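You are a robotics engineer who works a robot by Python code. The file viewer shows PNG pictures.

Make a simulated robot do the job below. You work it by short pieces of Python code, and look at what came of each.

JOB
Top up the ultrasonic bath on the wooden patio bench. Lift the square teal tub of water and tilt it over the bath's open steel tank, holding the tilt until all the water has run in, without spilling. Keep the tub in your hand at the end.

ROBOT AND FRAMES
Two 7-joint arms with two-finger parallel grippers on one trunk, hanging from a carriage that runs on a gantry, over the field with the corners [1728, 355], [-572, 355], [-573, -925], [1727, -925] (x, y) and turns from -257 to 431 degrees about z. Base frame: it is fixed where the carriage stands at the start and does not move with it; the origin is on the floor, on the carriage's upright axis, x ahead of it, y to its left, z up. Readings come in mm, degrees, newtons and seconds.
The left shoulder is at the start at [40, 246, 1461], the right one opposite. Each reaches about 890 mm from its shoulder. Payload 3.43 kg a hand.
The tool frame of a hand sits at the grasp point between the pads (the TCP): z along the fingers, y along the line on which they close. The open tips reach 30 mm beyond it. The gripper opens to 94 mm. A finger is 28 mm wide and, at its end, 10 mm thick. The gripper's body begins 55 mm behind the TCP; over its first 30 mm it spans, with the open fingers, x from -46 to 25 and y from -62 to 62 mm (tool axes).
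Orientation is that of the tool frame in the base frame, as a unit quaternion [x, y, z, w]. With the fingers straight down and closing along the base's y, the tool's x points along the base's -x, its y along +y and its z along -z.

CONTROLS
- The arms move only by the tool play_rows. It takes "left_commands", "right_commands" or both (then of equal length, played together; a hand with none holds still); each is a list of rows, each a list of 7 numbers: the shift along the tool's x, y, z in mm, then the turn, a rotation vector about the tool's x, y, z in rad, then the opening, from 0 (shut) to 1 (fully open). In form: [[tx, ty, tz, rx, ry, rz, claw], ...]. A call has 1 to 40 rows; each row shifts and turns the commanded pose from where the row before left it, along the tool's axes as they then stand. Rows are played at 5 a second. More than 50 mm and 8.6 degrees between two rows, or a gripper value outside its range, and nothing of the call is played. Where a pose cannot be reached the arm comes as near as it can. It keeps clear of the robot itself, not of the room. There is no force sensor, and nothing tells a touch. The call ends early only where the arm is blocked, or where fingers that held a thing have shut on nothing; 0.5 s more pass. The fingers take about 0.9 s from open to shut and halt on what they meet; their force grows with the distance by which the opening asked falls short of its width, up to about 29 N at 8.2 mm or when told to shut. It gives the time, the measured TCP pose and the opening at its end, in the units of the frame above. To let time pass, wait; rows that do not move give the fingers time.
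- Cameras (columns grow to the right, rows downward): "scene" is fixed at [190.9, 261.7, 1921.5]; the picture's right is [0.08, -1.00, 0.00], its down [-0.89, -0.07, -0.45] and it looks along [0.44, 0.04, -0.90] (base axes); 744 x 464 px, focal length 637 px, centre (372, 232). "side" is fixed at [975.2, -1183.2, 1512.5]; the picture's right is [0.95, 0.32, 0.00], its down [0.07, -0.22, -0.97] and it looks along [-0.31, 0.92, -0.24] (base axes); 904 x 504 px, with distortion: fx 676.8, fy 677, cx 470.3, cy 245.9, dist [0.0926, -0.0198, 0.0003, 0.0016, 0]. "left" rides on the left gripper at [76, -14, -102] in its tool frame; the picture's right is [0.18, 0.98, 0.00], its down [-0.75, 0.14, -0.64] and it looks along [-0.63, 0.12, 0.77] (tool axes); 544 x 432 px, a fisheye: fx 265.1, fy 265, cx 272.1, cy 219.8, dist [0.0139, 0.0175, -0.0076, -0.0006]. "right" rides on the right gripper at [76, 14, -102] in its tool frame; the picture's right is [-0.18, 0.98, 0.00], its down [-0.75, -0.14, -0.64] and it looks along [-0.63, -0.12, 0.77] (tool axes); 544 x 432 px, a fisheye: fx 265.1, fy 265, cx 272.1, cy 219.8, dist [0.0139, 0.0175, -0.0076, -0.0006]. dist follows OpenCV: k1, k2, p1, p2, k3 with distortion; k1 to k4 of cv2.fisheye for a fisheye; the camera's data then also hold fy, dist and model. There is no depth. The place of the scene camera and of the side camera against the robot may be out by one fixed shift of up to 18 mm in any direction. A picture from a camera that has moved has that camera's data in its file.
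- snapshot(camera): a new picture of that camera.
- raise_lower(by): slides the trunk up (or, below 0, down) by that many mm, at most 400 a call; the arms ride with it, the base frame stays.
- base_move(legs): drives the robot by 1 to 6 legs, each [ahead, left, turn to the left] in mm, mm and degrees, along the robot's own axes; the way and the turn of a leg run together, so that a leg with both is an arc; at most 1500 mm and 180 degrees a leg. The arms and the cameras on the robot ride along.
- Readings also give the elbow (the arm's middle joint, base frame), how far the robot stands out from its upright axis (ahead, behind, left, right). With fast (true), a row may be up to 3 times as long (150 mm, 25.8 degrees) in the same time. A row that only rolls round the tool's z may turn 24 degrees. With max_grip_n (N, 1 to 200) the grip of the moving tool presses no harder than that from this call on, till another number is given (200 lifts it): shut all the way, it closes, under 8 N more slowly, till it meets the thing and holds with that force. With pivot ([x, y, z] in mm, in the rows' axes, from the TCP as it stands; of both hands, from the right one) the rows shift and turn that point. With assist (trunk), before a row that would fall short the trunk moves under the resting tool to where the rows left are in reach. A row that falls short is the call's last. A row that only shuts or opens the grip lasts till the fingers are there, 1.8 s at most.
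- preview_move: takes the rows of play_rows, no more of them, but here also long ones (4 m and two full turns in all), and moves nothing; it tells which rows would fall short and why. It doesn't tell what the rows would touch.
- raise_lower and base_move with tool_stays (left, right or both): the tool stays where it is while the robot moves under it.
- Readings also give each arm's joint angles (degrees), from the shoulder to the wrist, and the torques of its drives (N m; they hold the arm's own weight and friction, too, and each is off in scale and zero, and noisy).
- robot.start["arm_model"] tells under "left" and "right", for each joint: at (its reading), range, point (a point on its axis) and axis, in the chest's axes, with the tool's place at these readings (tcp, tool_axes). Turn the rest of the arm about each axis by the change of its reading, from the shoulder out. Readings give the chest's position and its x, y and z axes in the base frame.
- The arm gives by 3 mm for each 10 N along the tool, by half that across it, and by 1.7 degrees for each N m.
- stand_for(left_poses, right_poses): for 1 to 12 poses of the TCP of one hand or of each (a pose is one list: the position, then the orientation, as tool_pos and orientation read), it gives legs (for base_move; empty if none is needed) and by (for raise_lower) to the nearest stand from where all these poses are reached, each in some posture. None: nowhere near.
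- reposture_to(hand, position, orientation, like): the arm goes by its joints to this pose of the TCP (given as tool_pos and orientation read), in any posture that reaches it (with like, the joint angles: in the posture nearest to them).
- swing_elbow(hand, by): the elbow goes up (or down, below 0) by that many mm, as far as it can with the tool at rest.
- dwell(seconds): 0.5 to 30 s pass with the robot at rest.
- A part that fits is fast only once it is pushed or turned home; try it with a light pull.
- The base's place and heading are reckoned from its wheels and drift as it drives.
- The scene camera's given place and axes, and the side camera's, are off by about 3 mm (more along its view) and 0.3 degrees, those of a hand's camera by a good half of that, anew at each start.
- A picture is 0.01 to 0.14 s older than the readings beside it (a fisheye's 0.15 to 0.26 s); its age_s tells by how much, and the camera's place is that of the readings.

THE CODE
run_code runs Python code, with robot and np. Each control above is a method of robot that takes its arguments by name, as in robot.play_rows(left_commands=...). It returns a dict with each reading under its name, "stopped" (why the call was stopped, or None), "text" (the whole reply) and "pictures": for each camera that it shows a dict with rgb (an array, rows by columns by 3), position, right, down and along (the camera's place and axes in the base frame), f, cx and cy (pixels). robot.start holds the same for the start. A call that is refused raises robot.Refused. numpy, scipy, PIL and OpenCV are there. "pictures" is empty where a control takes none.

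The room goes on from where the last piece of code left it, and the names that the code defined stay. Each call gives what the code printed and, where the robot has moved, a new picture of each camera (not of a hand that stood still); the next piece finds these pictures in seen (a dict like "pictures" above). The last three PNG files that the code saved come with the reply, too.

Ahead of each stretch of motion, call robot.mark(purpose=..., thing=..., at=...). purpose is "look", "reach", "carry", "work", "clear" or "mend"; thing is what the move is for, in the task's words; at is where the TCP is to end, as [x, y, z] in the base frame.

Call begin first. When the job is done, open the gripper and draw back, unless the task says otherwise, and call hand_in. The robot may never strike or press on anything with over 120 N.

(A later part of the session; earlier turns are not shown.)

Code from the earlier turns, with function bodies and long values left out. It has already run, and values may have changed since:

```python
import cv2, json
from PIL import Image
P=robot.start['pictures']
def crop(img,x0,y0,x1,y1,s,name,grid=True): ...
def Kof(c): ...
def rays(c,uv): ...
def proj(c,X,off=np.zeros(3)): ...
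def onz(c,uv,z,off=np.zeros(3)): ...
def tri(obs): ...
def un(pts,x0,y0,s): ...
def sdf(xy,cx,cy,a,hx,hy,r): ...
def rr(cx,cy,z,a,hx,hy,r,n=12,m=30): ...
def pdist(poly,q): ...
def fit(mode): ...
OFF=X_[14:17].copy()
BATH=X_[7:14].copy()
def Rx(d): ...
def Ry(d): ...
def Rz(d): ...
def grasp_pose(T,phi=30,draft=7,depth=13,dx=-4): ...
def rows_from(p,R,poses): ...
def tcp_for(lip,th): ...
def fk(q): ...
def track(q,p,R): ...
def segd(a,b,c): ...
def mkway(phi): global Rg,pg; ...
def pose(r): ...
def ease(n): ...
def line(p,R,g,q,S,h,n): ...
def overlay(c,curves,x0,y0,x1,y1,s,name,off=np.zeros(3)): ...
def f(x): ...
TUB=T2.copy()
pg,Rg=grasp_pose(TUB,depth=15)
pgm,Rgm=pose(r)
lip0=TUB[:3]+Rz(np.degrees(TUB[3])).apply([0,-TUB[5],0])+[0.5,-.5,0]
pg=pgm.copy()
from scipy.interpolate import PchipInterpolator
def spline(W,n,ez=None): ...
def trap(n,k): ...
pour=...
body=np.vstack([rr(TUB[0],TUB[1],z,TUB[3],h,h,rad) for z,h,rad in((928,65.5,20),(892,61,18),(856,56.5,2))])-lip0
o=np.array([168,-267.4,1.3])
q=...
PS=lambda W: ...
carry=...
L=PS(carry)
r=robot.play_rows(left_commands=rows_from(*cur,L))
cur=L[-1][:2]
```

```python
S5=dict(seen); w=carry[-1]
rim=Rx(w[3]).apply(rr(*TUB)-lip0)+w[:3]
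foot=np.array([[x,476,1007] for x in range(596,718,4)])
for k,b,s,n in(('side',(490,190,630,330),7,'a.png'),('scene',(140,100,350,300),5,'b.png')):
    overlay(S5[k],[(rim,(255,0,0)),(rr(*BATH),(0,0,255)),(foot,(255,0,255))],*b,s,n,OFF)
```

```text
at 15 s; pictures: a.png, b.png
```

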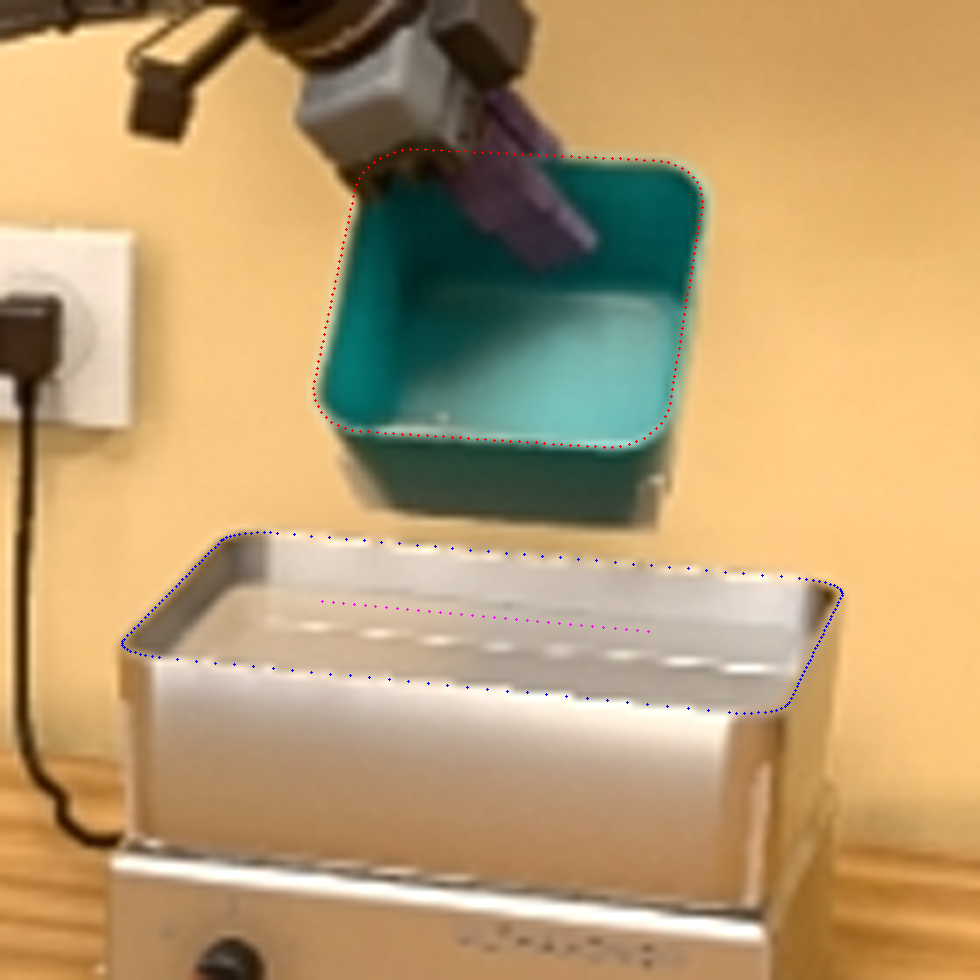

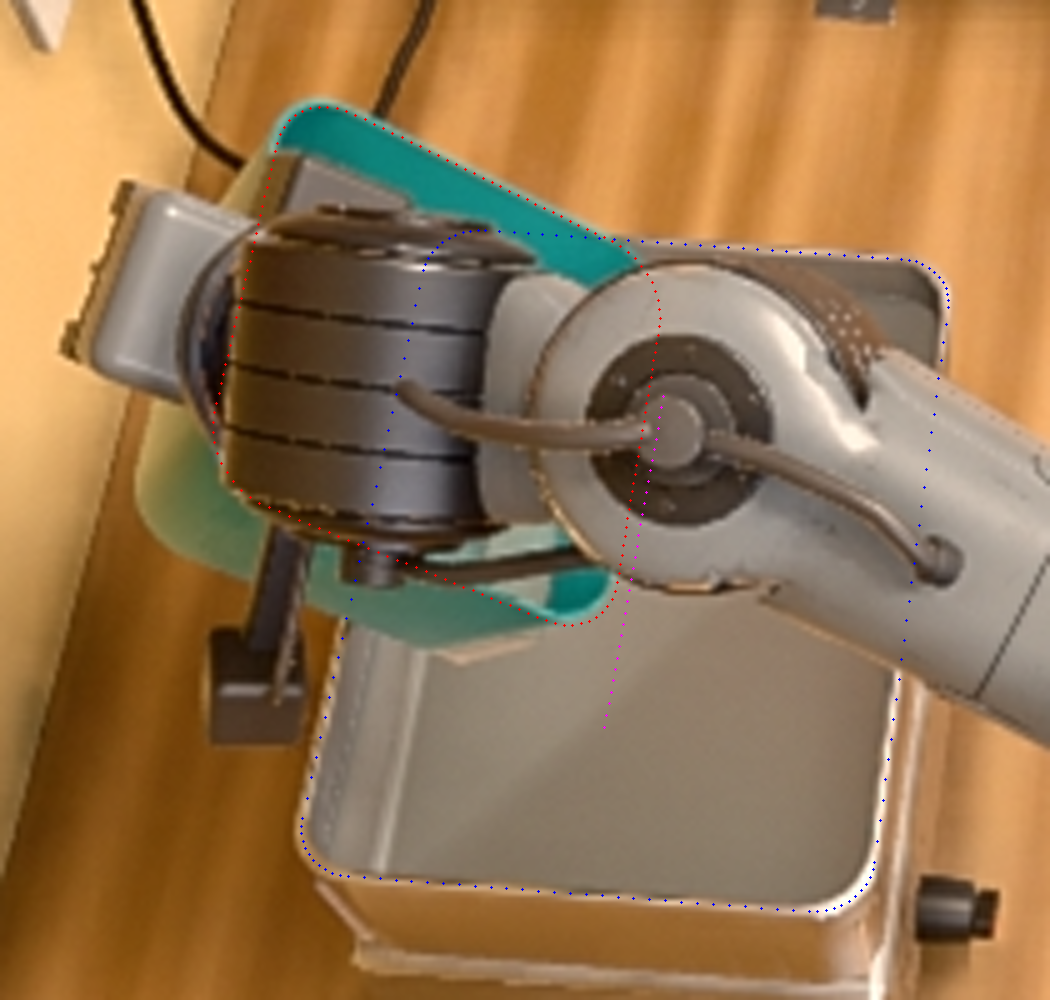

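```python
pour=spline([[656,464,1076,42],[657,475,1060,55],[657,478,1044,70],[657,478,1034,85],[657,478,1032,98],[657,478,1032,110]],38,trap(38,3))
L=PS(pour)
robot.mark(purpose="work",thing="pour the tub's water into the ultrasonic bath's steel tank",at=[float(v) for v in L[-1][0].round(0)])
r=robot.play_rows(left_commands=rows_from(*cur,L)); print(r['text']); cur=L[-1][:2]; print(cur[0],cur[1].as_quat())
S6=r['pictures']
if not r['stopped']: r=robot.dwell(seconds=2.5)
a=robot.snapshot(camera='side')['pictures']['side']
crop(a['rgb'],480,190,640,360,6,'a.png',False)
if 'side' in S6: crop(S6['side']['rgb'],480,190,640,360,6,'b.png',False)
```

```text
clock: 22.5
left_tool_pos: [649.7, 450.8, 1159.2]
left_orientation: [0.197, 0.6, 0.757, 0.167]
left_gripper_width: 6.5
left_joint angles: [21.4, -1.3, 59.2, 79.5, -1.6, 12.1, -115.1]
left_joint torques: [13.37, 8.23, -4.81, 8.42, -0.73, 1.15, -0.02]
left_elbow: [351.2, -7.0, 1152.1]
right_tool_pos: [628.8, -237.4, 1315.3]
right_orientation: [0.003, 1.0, 0.0, 0.0]
right_gripper_width: 94.1
right_joint angles: [133.6, -2.6, -125.0, 93.8, -49.9, 41.2, -172.5]
right_joint torques: [13.85, 5.14, 5.6, -4.18, 0.1, -0.15, 0.13]
right_elbow: [462.0, -477.7, 1679.3]
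left joints allow a turn about the tool's z of: [130.0, -350.0]
trunk travel left (down, up): [-614.0, 167.0]
robot x, y, heading: [166.5, -266.2, -0.4]
stands out: [509.0, 94.0, 758.0, 313.0]
chest position: [166.3, -268.2, 1460.2]
chest axes: [[1.0, -0.0062, -0.0001], [0.0062, 1.0, 0.0], [0.0001, 0.0, 1.0]]
[ 649.498  450.288 1156.872] [0.199 0.6   0.757 0.167]
at 26 s; pictures: scene, left, side, a.png
```

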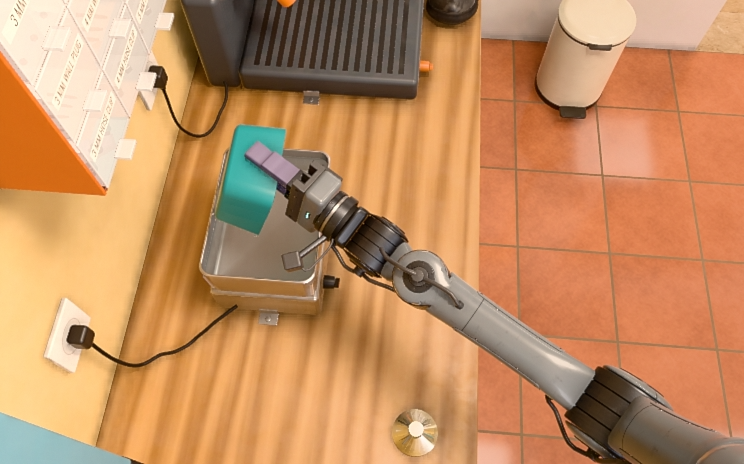

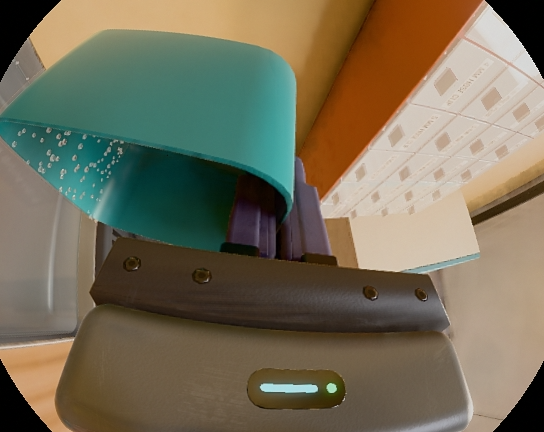

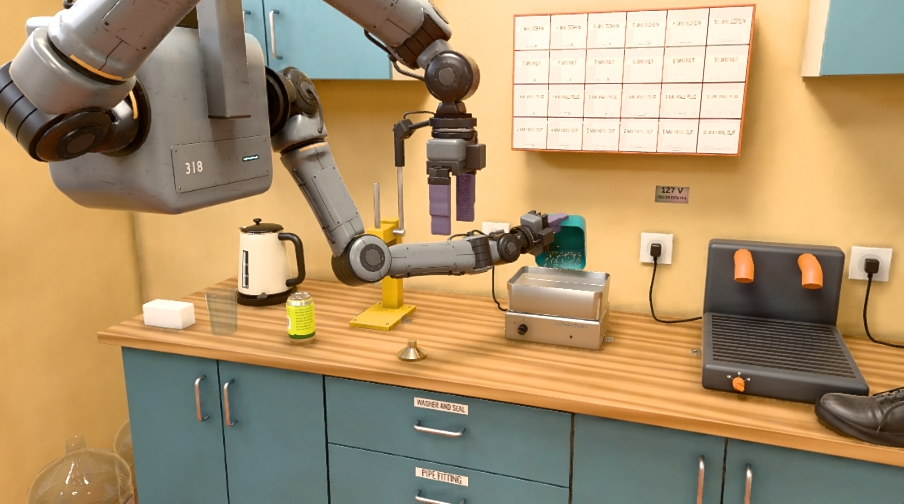

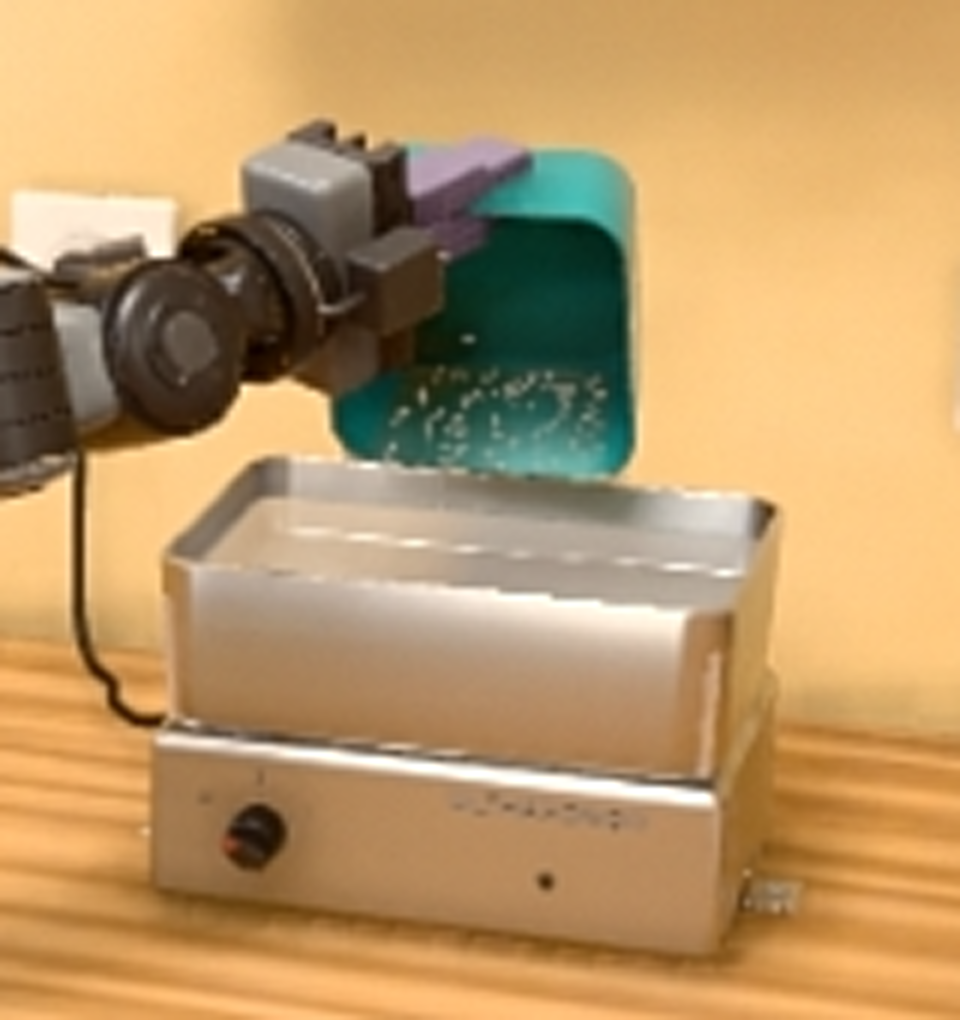

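```python
back=spline([[657,478,1032,110],[657,465,1052,75],[654,420,1084,44],[643,335,1105,14],[630,245,1108,0]],20,trap(20,5))
for w in back[1::2]:
    p,R=tcp_for(w[:3],w[3]);X=Rx(w[3]).apply(body)+w[:3]
    cl=np.hypot(np.maximum(sdf(X[:,:2],BATH[0],BATH[1],*BATH[3:]),0),np.maximum(X[:,2]-1008,0)).min();wr=p-190*R.apply([0,0,1])
    assert cl>18 and np.hypot(555-wr[1],1330-wr[2])>90,(w,cl,wr)
L=PS(back);rows=rows_from(*cur,L)
pv=robot.preview_move(left_commands=rows)['text'];print(pv)
if pv.startswith('every'):
    robot.mark(purpose="carry",thing="emptied square teal tub, upright and kept in the hand",at=[float(v) for v in L[-1][0].round(0)])
    r=robot.play_rows(left_commands=rows); print(r['text']); cur=L[-1][:2]
a=robot.snapshot(camera='scene')['pictures']['scene']['rgb'];b=robot.snapshot(camera='side')['pictures']['side']['rgb']
Image.fromarray(cv2.resize(np.hstack([P['scene']['rgb'][110:350,160:380],a[110:350,160:380]]),None,fx=3.5,fy=3.5,interpolation=cv2.INTER_CUBIC)).save('a.png')
Image.fromarray(cv2.resize(np.hstack([P['side']['rgb'][230:380,490:640],b[230:380,490:640]]),None,fx=5,fy=5,interpolation=cv2.INTER_CUBIC)).save('b.png')
```

```text
every row is in reach
Traceback (most recent call last):
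  File "code20", line 11, in <module>
    r=robot.play_rows(left_commands=rows); print(r['text']); cur=L[-1][:2]
Refused: row 6 steps farther than a row can; nothing moved
at 26 s; pictures: scene, side
```

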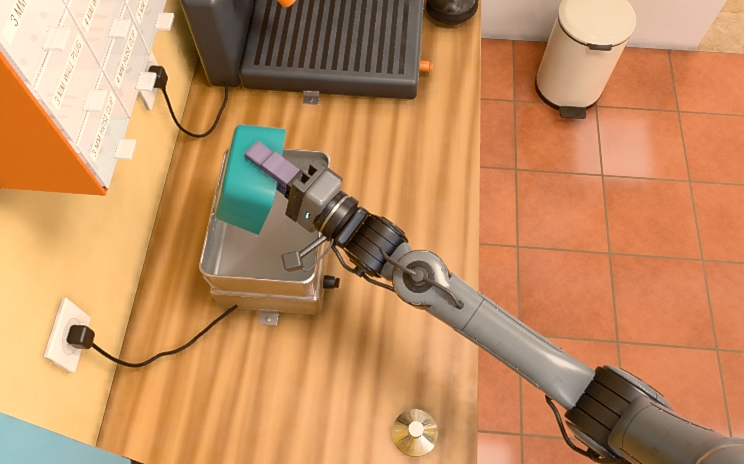

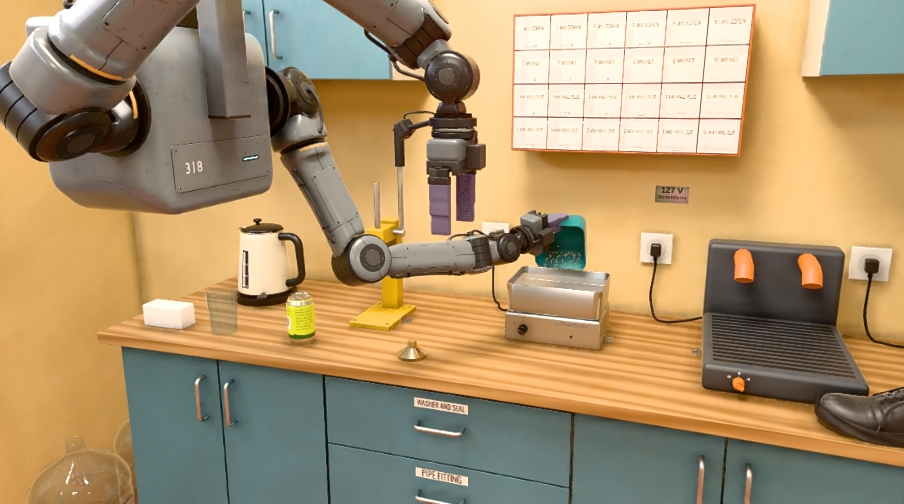

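```python
back=spline([[657,478,1032,110],[657,465,1052,75],[654,420,1084,44],[643,335,1105,14],[630,245,1108,0]],25,trap(25,5))
L=PS(back);rows=rows_from(*cur,L);print(np.degrees(np.linalg.norm(np.array(rows)[:,3:6],axis=1)).max())
robot.mark(purpose="carry",thing="emptied square teal tub, upright and kept in the hand",at=[float(v) for v in L[-1][0].round(0)])
r=robot.play_rows(left_commands=rows); print(r['text']); cur=L[-1][:2]
a=robot.snapshot(camera='scene')['pictures']['scene']['rgb'];b=robot.snapshot(camera='side')['pictures']['side']['rgb']
Image.fromarray(cv2.resize(np.hstack([P['scene']['rgb'][110:350,160:380],a[110:350,160:380]]),None,fx=3.5,fy=3.5,interpolation=cv2.INTER_CUBIC)).save('a.png')
Image.fromarray(cv2.resize(np.hstack([P['side']['rgb'][230:380,490:640],b[230:380,490:640]]),None,fx=5,fy=5,interpolation=cv2.INTER_CUBIC)).save('b.png')
```

```text
7.0894700503315455
clock: 30.9
left_tool_pos: [624.8, 372.9, 1093.4]
left_orientation: [-0.024, 0.964, -0.053, 0.259]
left_gripper_width: 6.5
left_joint angles: [33.4, 12.9, 55.7, 79.7, 48.6, -99.7, -100.6]
left_joint torques: [14.58, 10.64, -4.14, 7.27, -0.58, -0.24, 0.07]
left_elbow: [405.5, 78.9, 1197.8]
right_tool_pos: [628.9, -237.5, 1315.4]
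right_orientation: [0.003, 1.0, 0.0, 0.0]
right_gripper_width: 94.1
right_joint angles: [133.6, -2.6, -124.9, 93.8, -49.9, 41.2, -172.5]
right_joint torques: [13.91, 5.35, 5.93, -4.25, 0.09, -0.2, 0.06]
right_elbow: [462.0, -477.7, 1679.3]
left joints allow a turn about the tool's z of: [170.0, -80.0]
trunk travel left (down, up): [-614.0, 167.0]
robot x, y, heading: [166.5, -266.2, -0.4]
stands out: [509.0, 94.0, 711.0, 313.0]
chest position: [166.3, -268.3, 1460.2]
chest axes: [[1.0, -0.0063, 0.0], [0.0063, 1.0, -0.0002], [0.0, 0.0002, 1.0]]
at 31 s; pictures: scene, left, side, a.png, b.png
```

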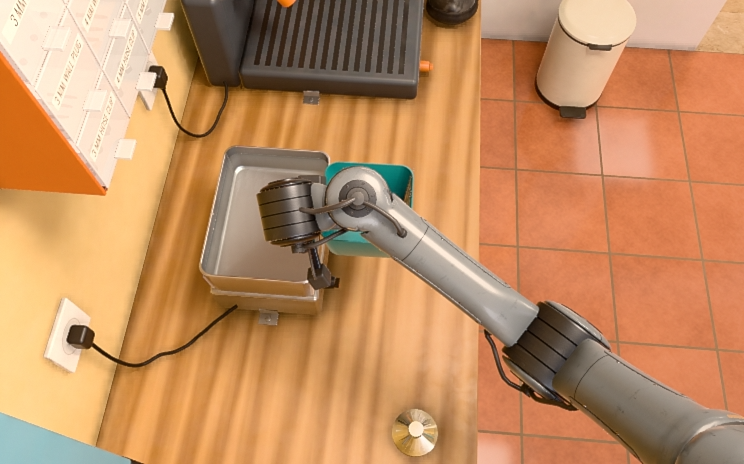

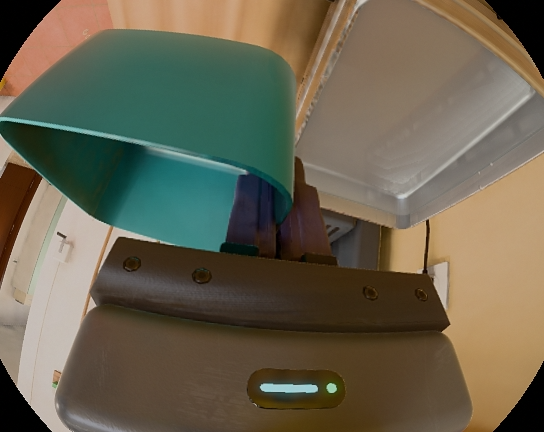

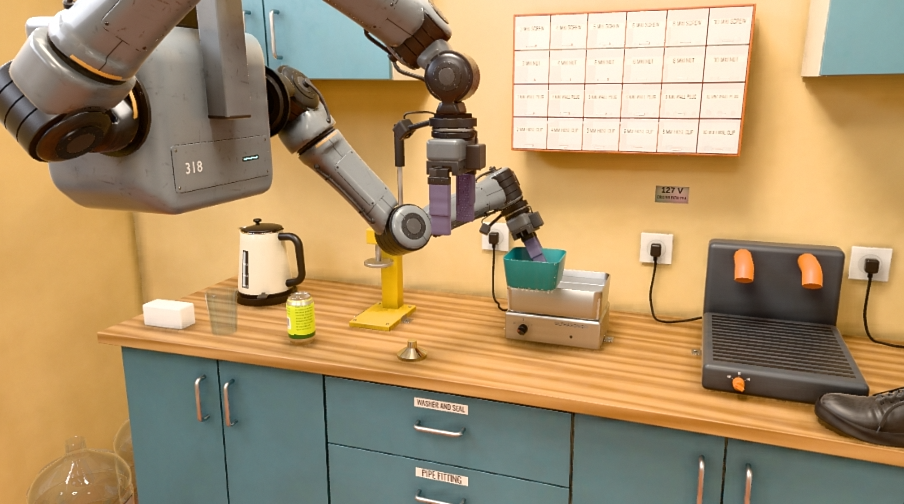

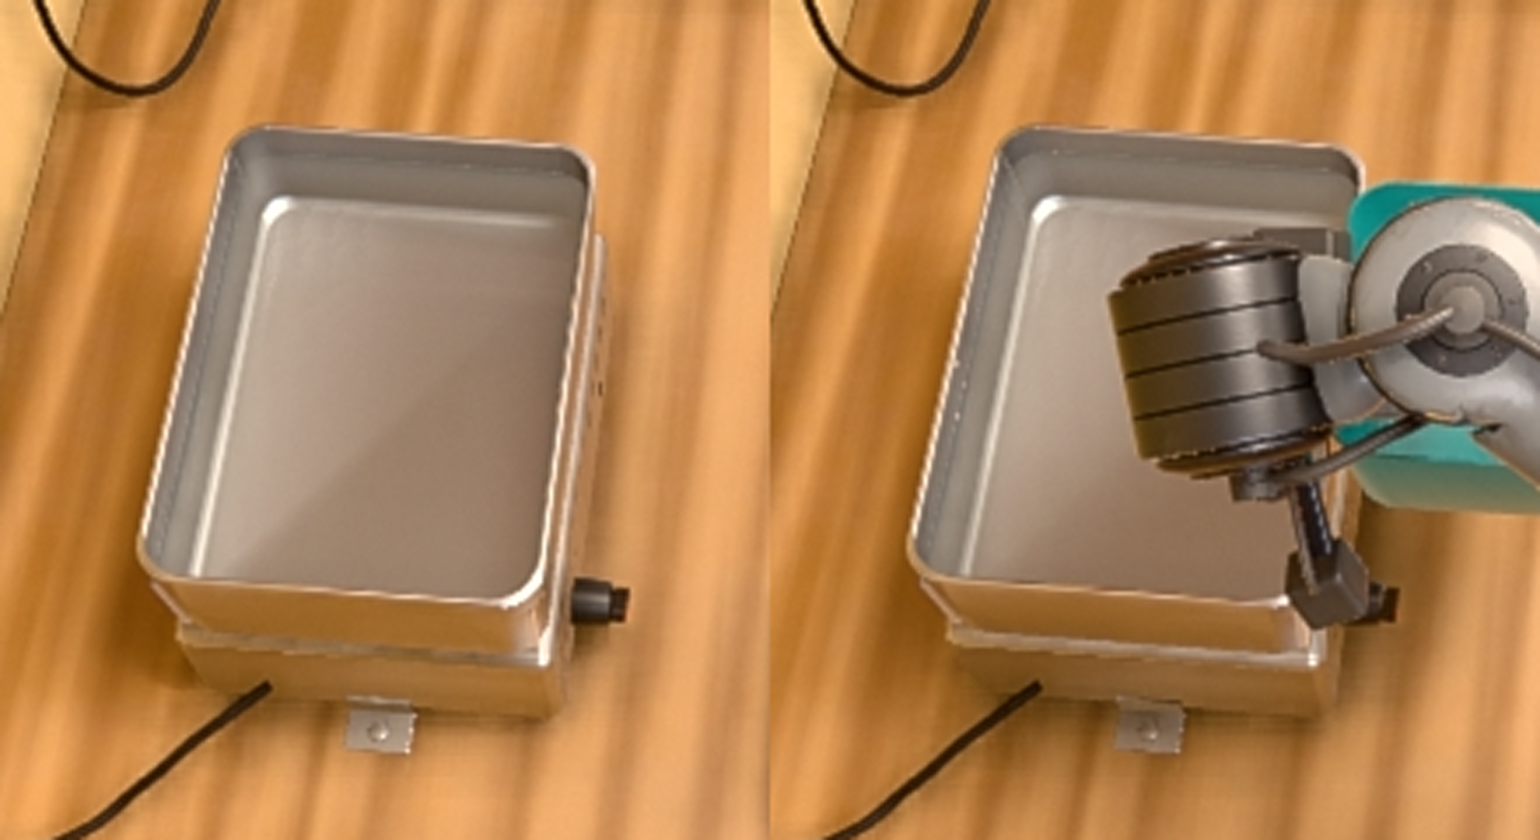

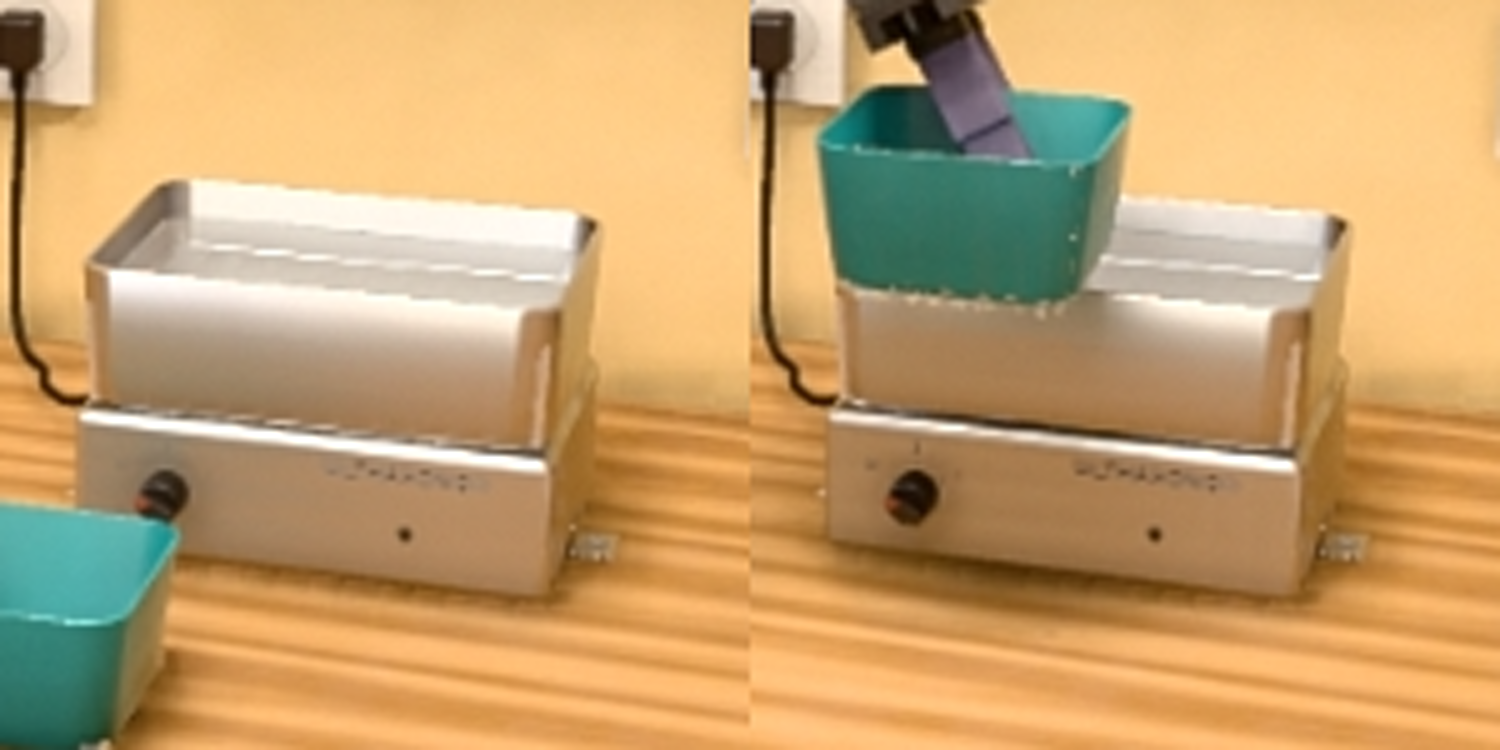

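Request:
hand_in()

```text
Handed in.
```

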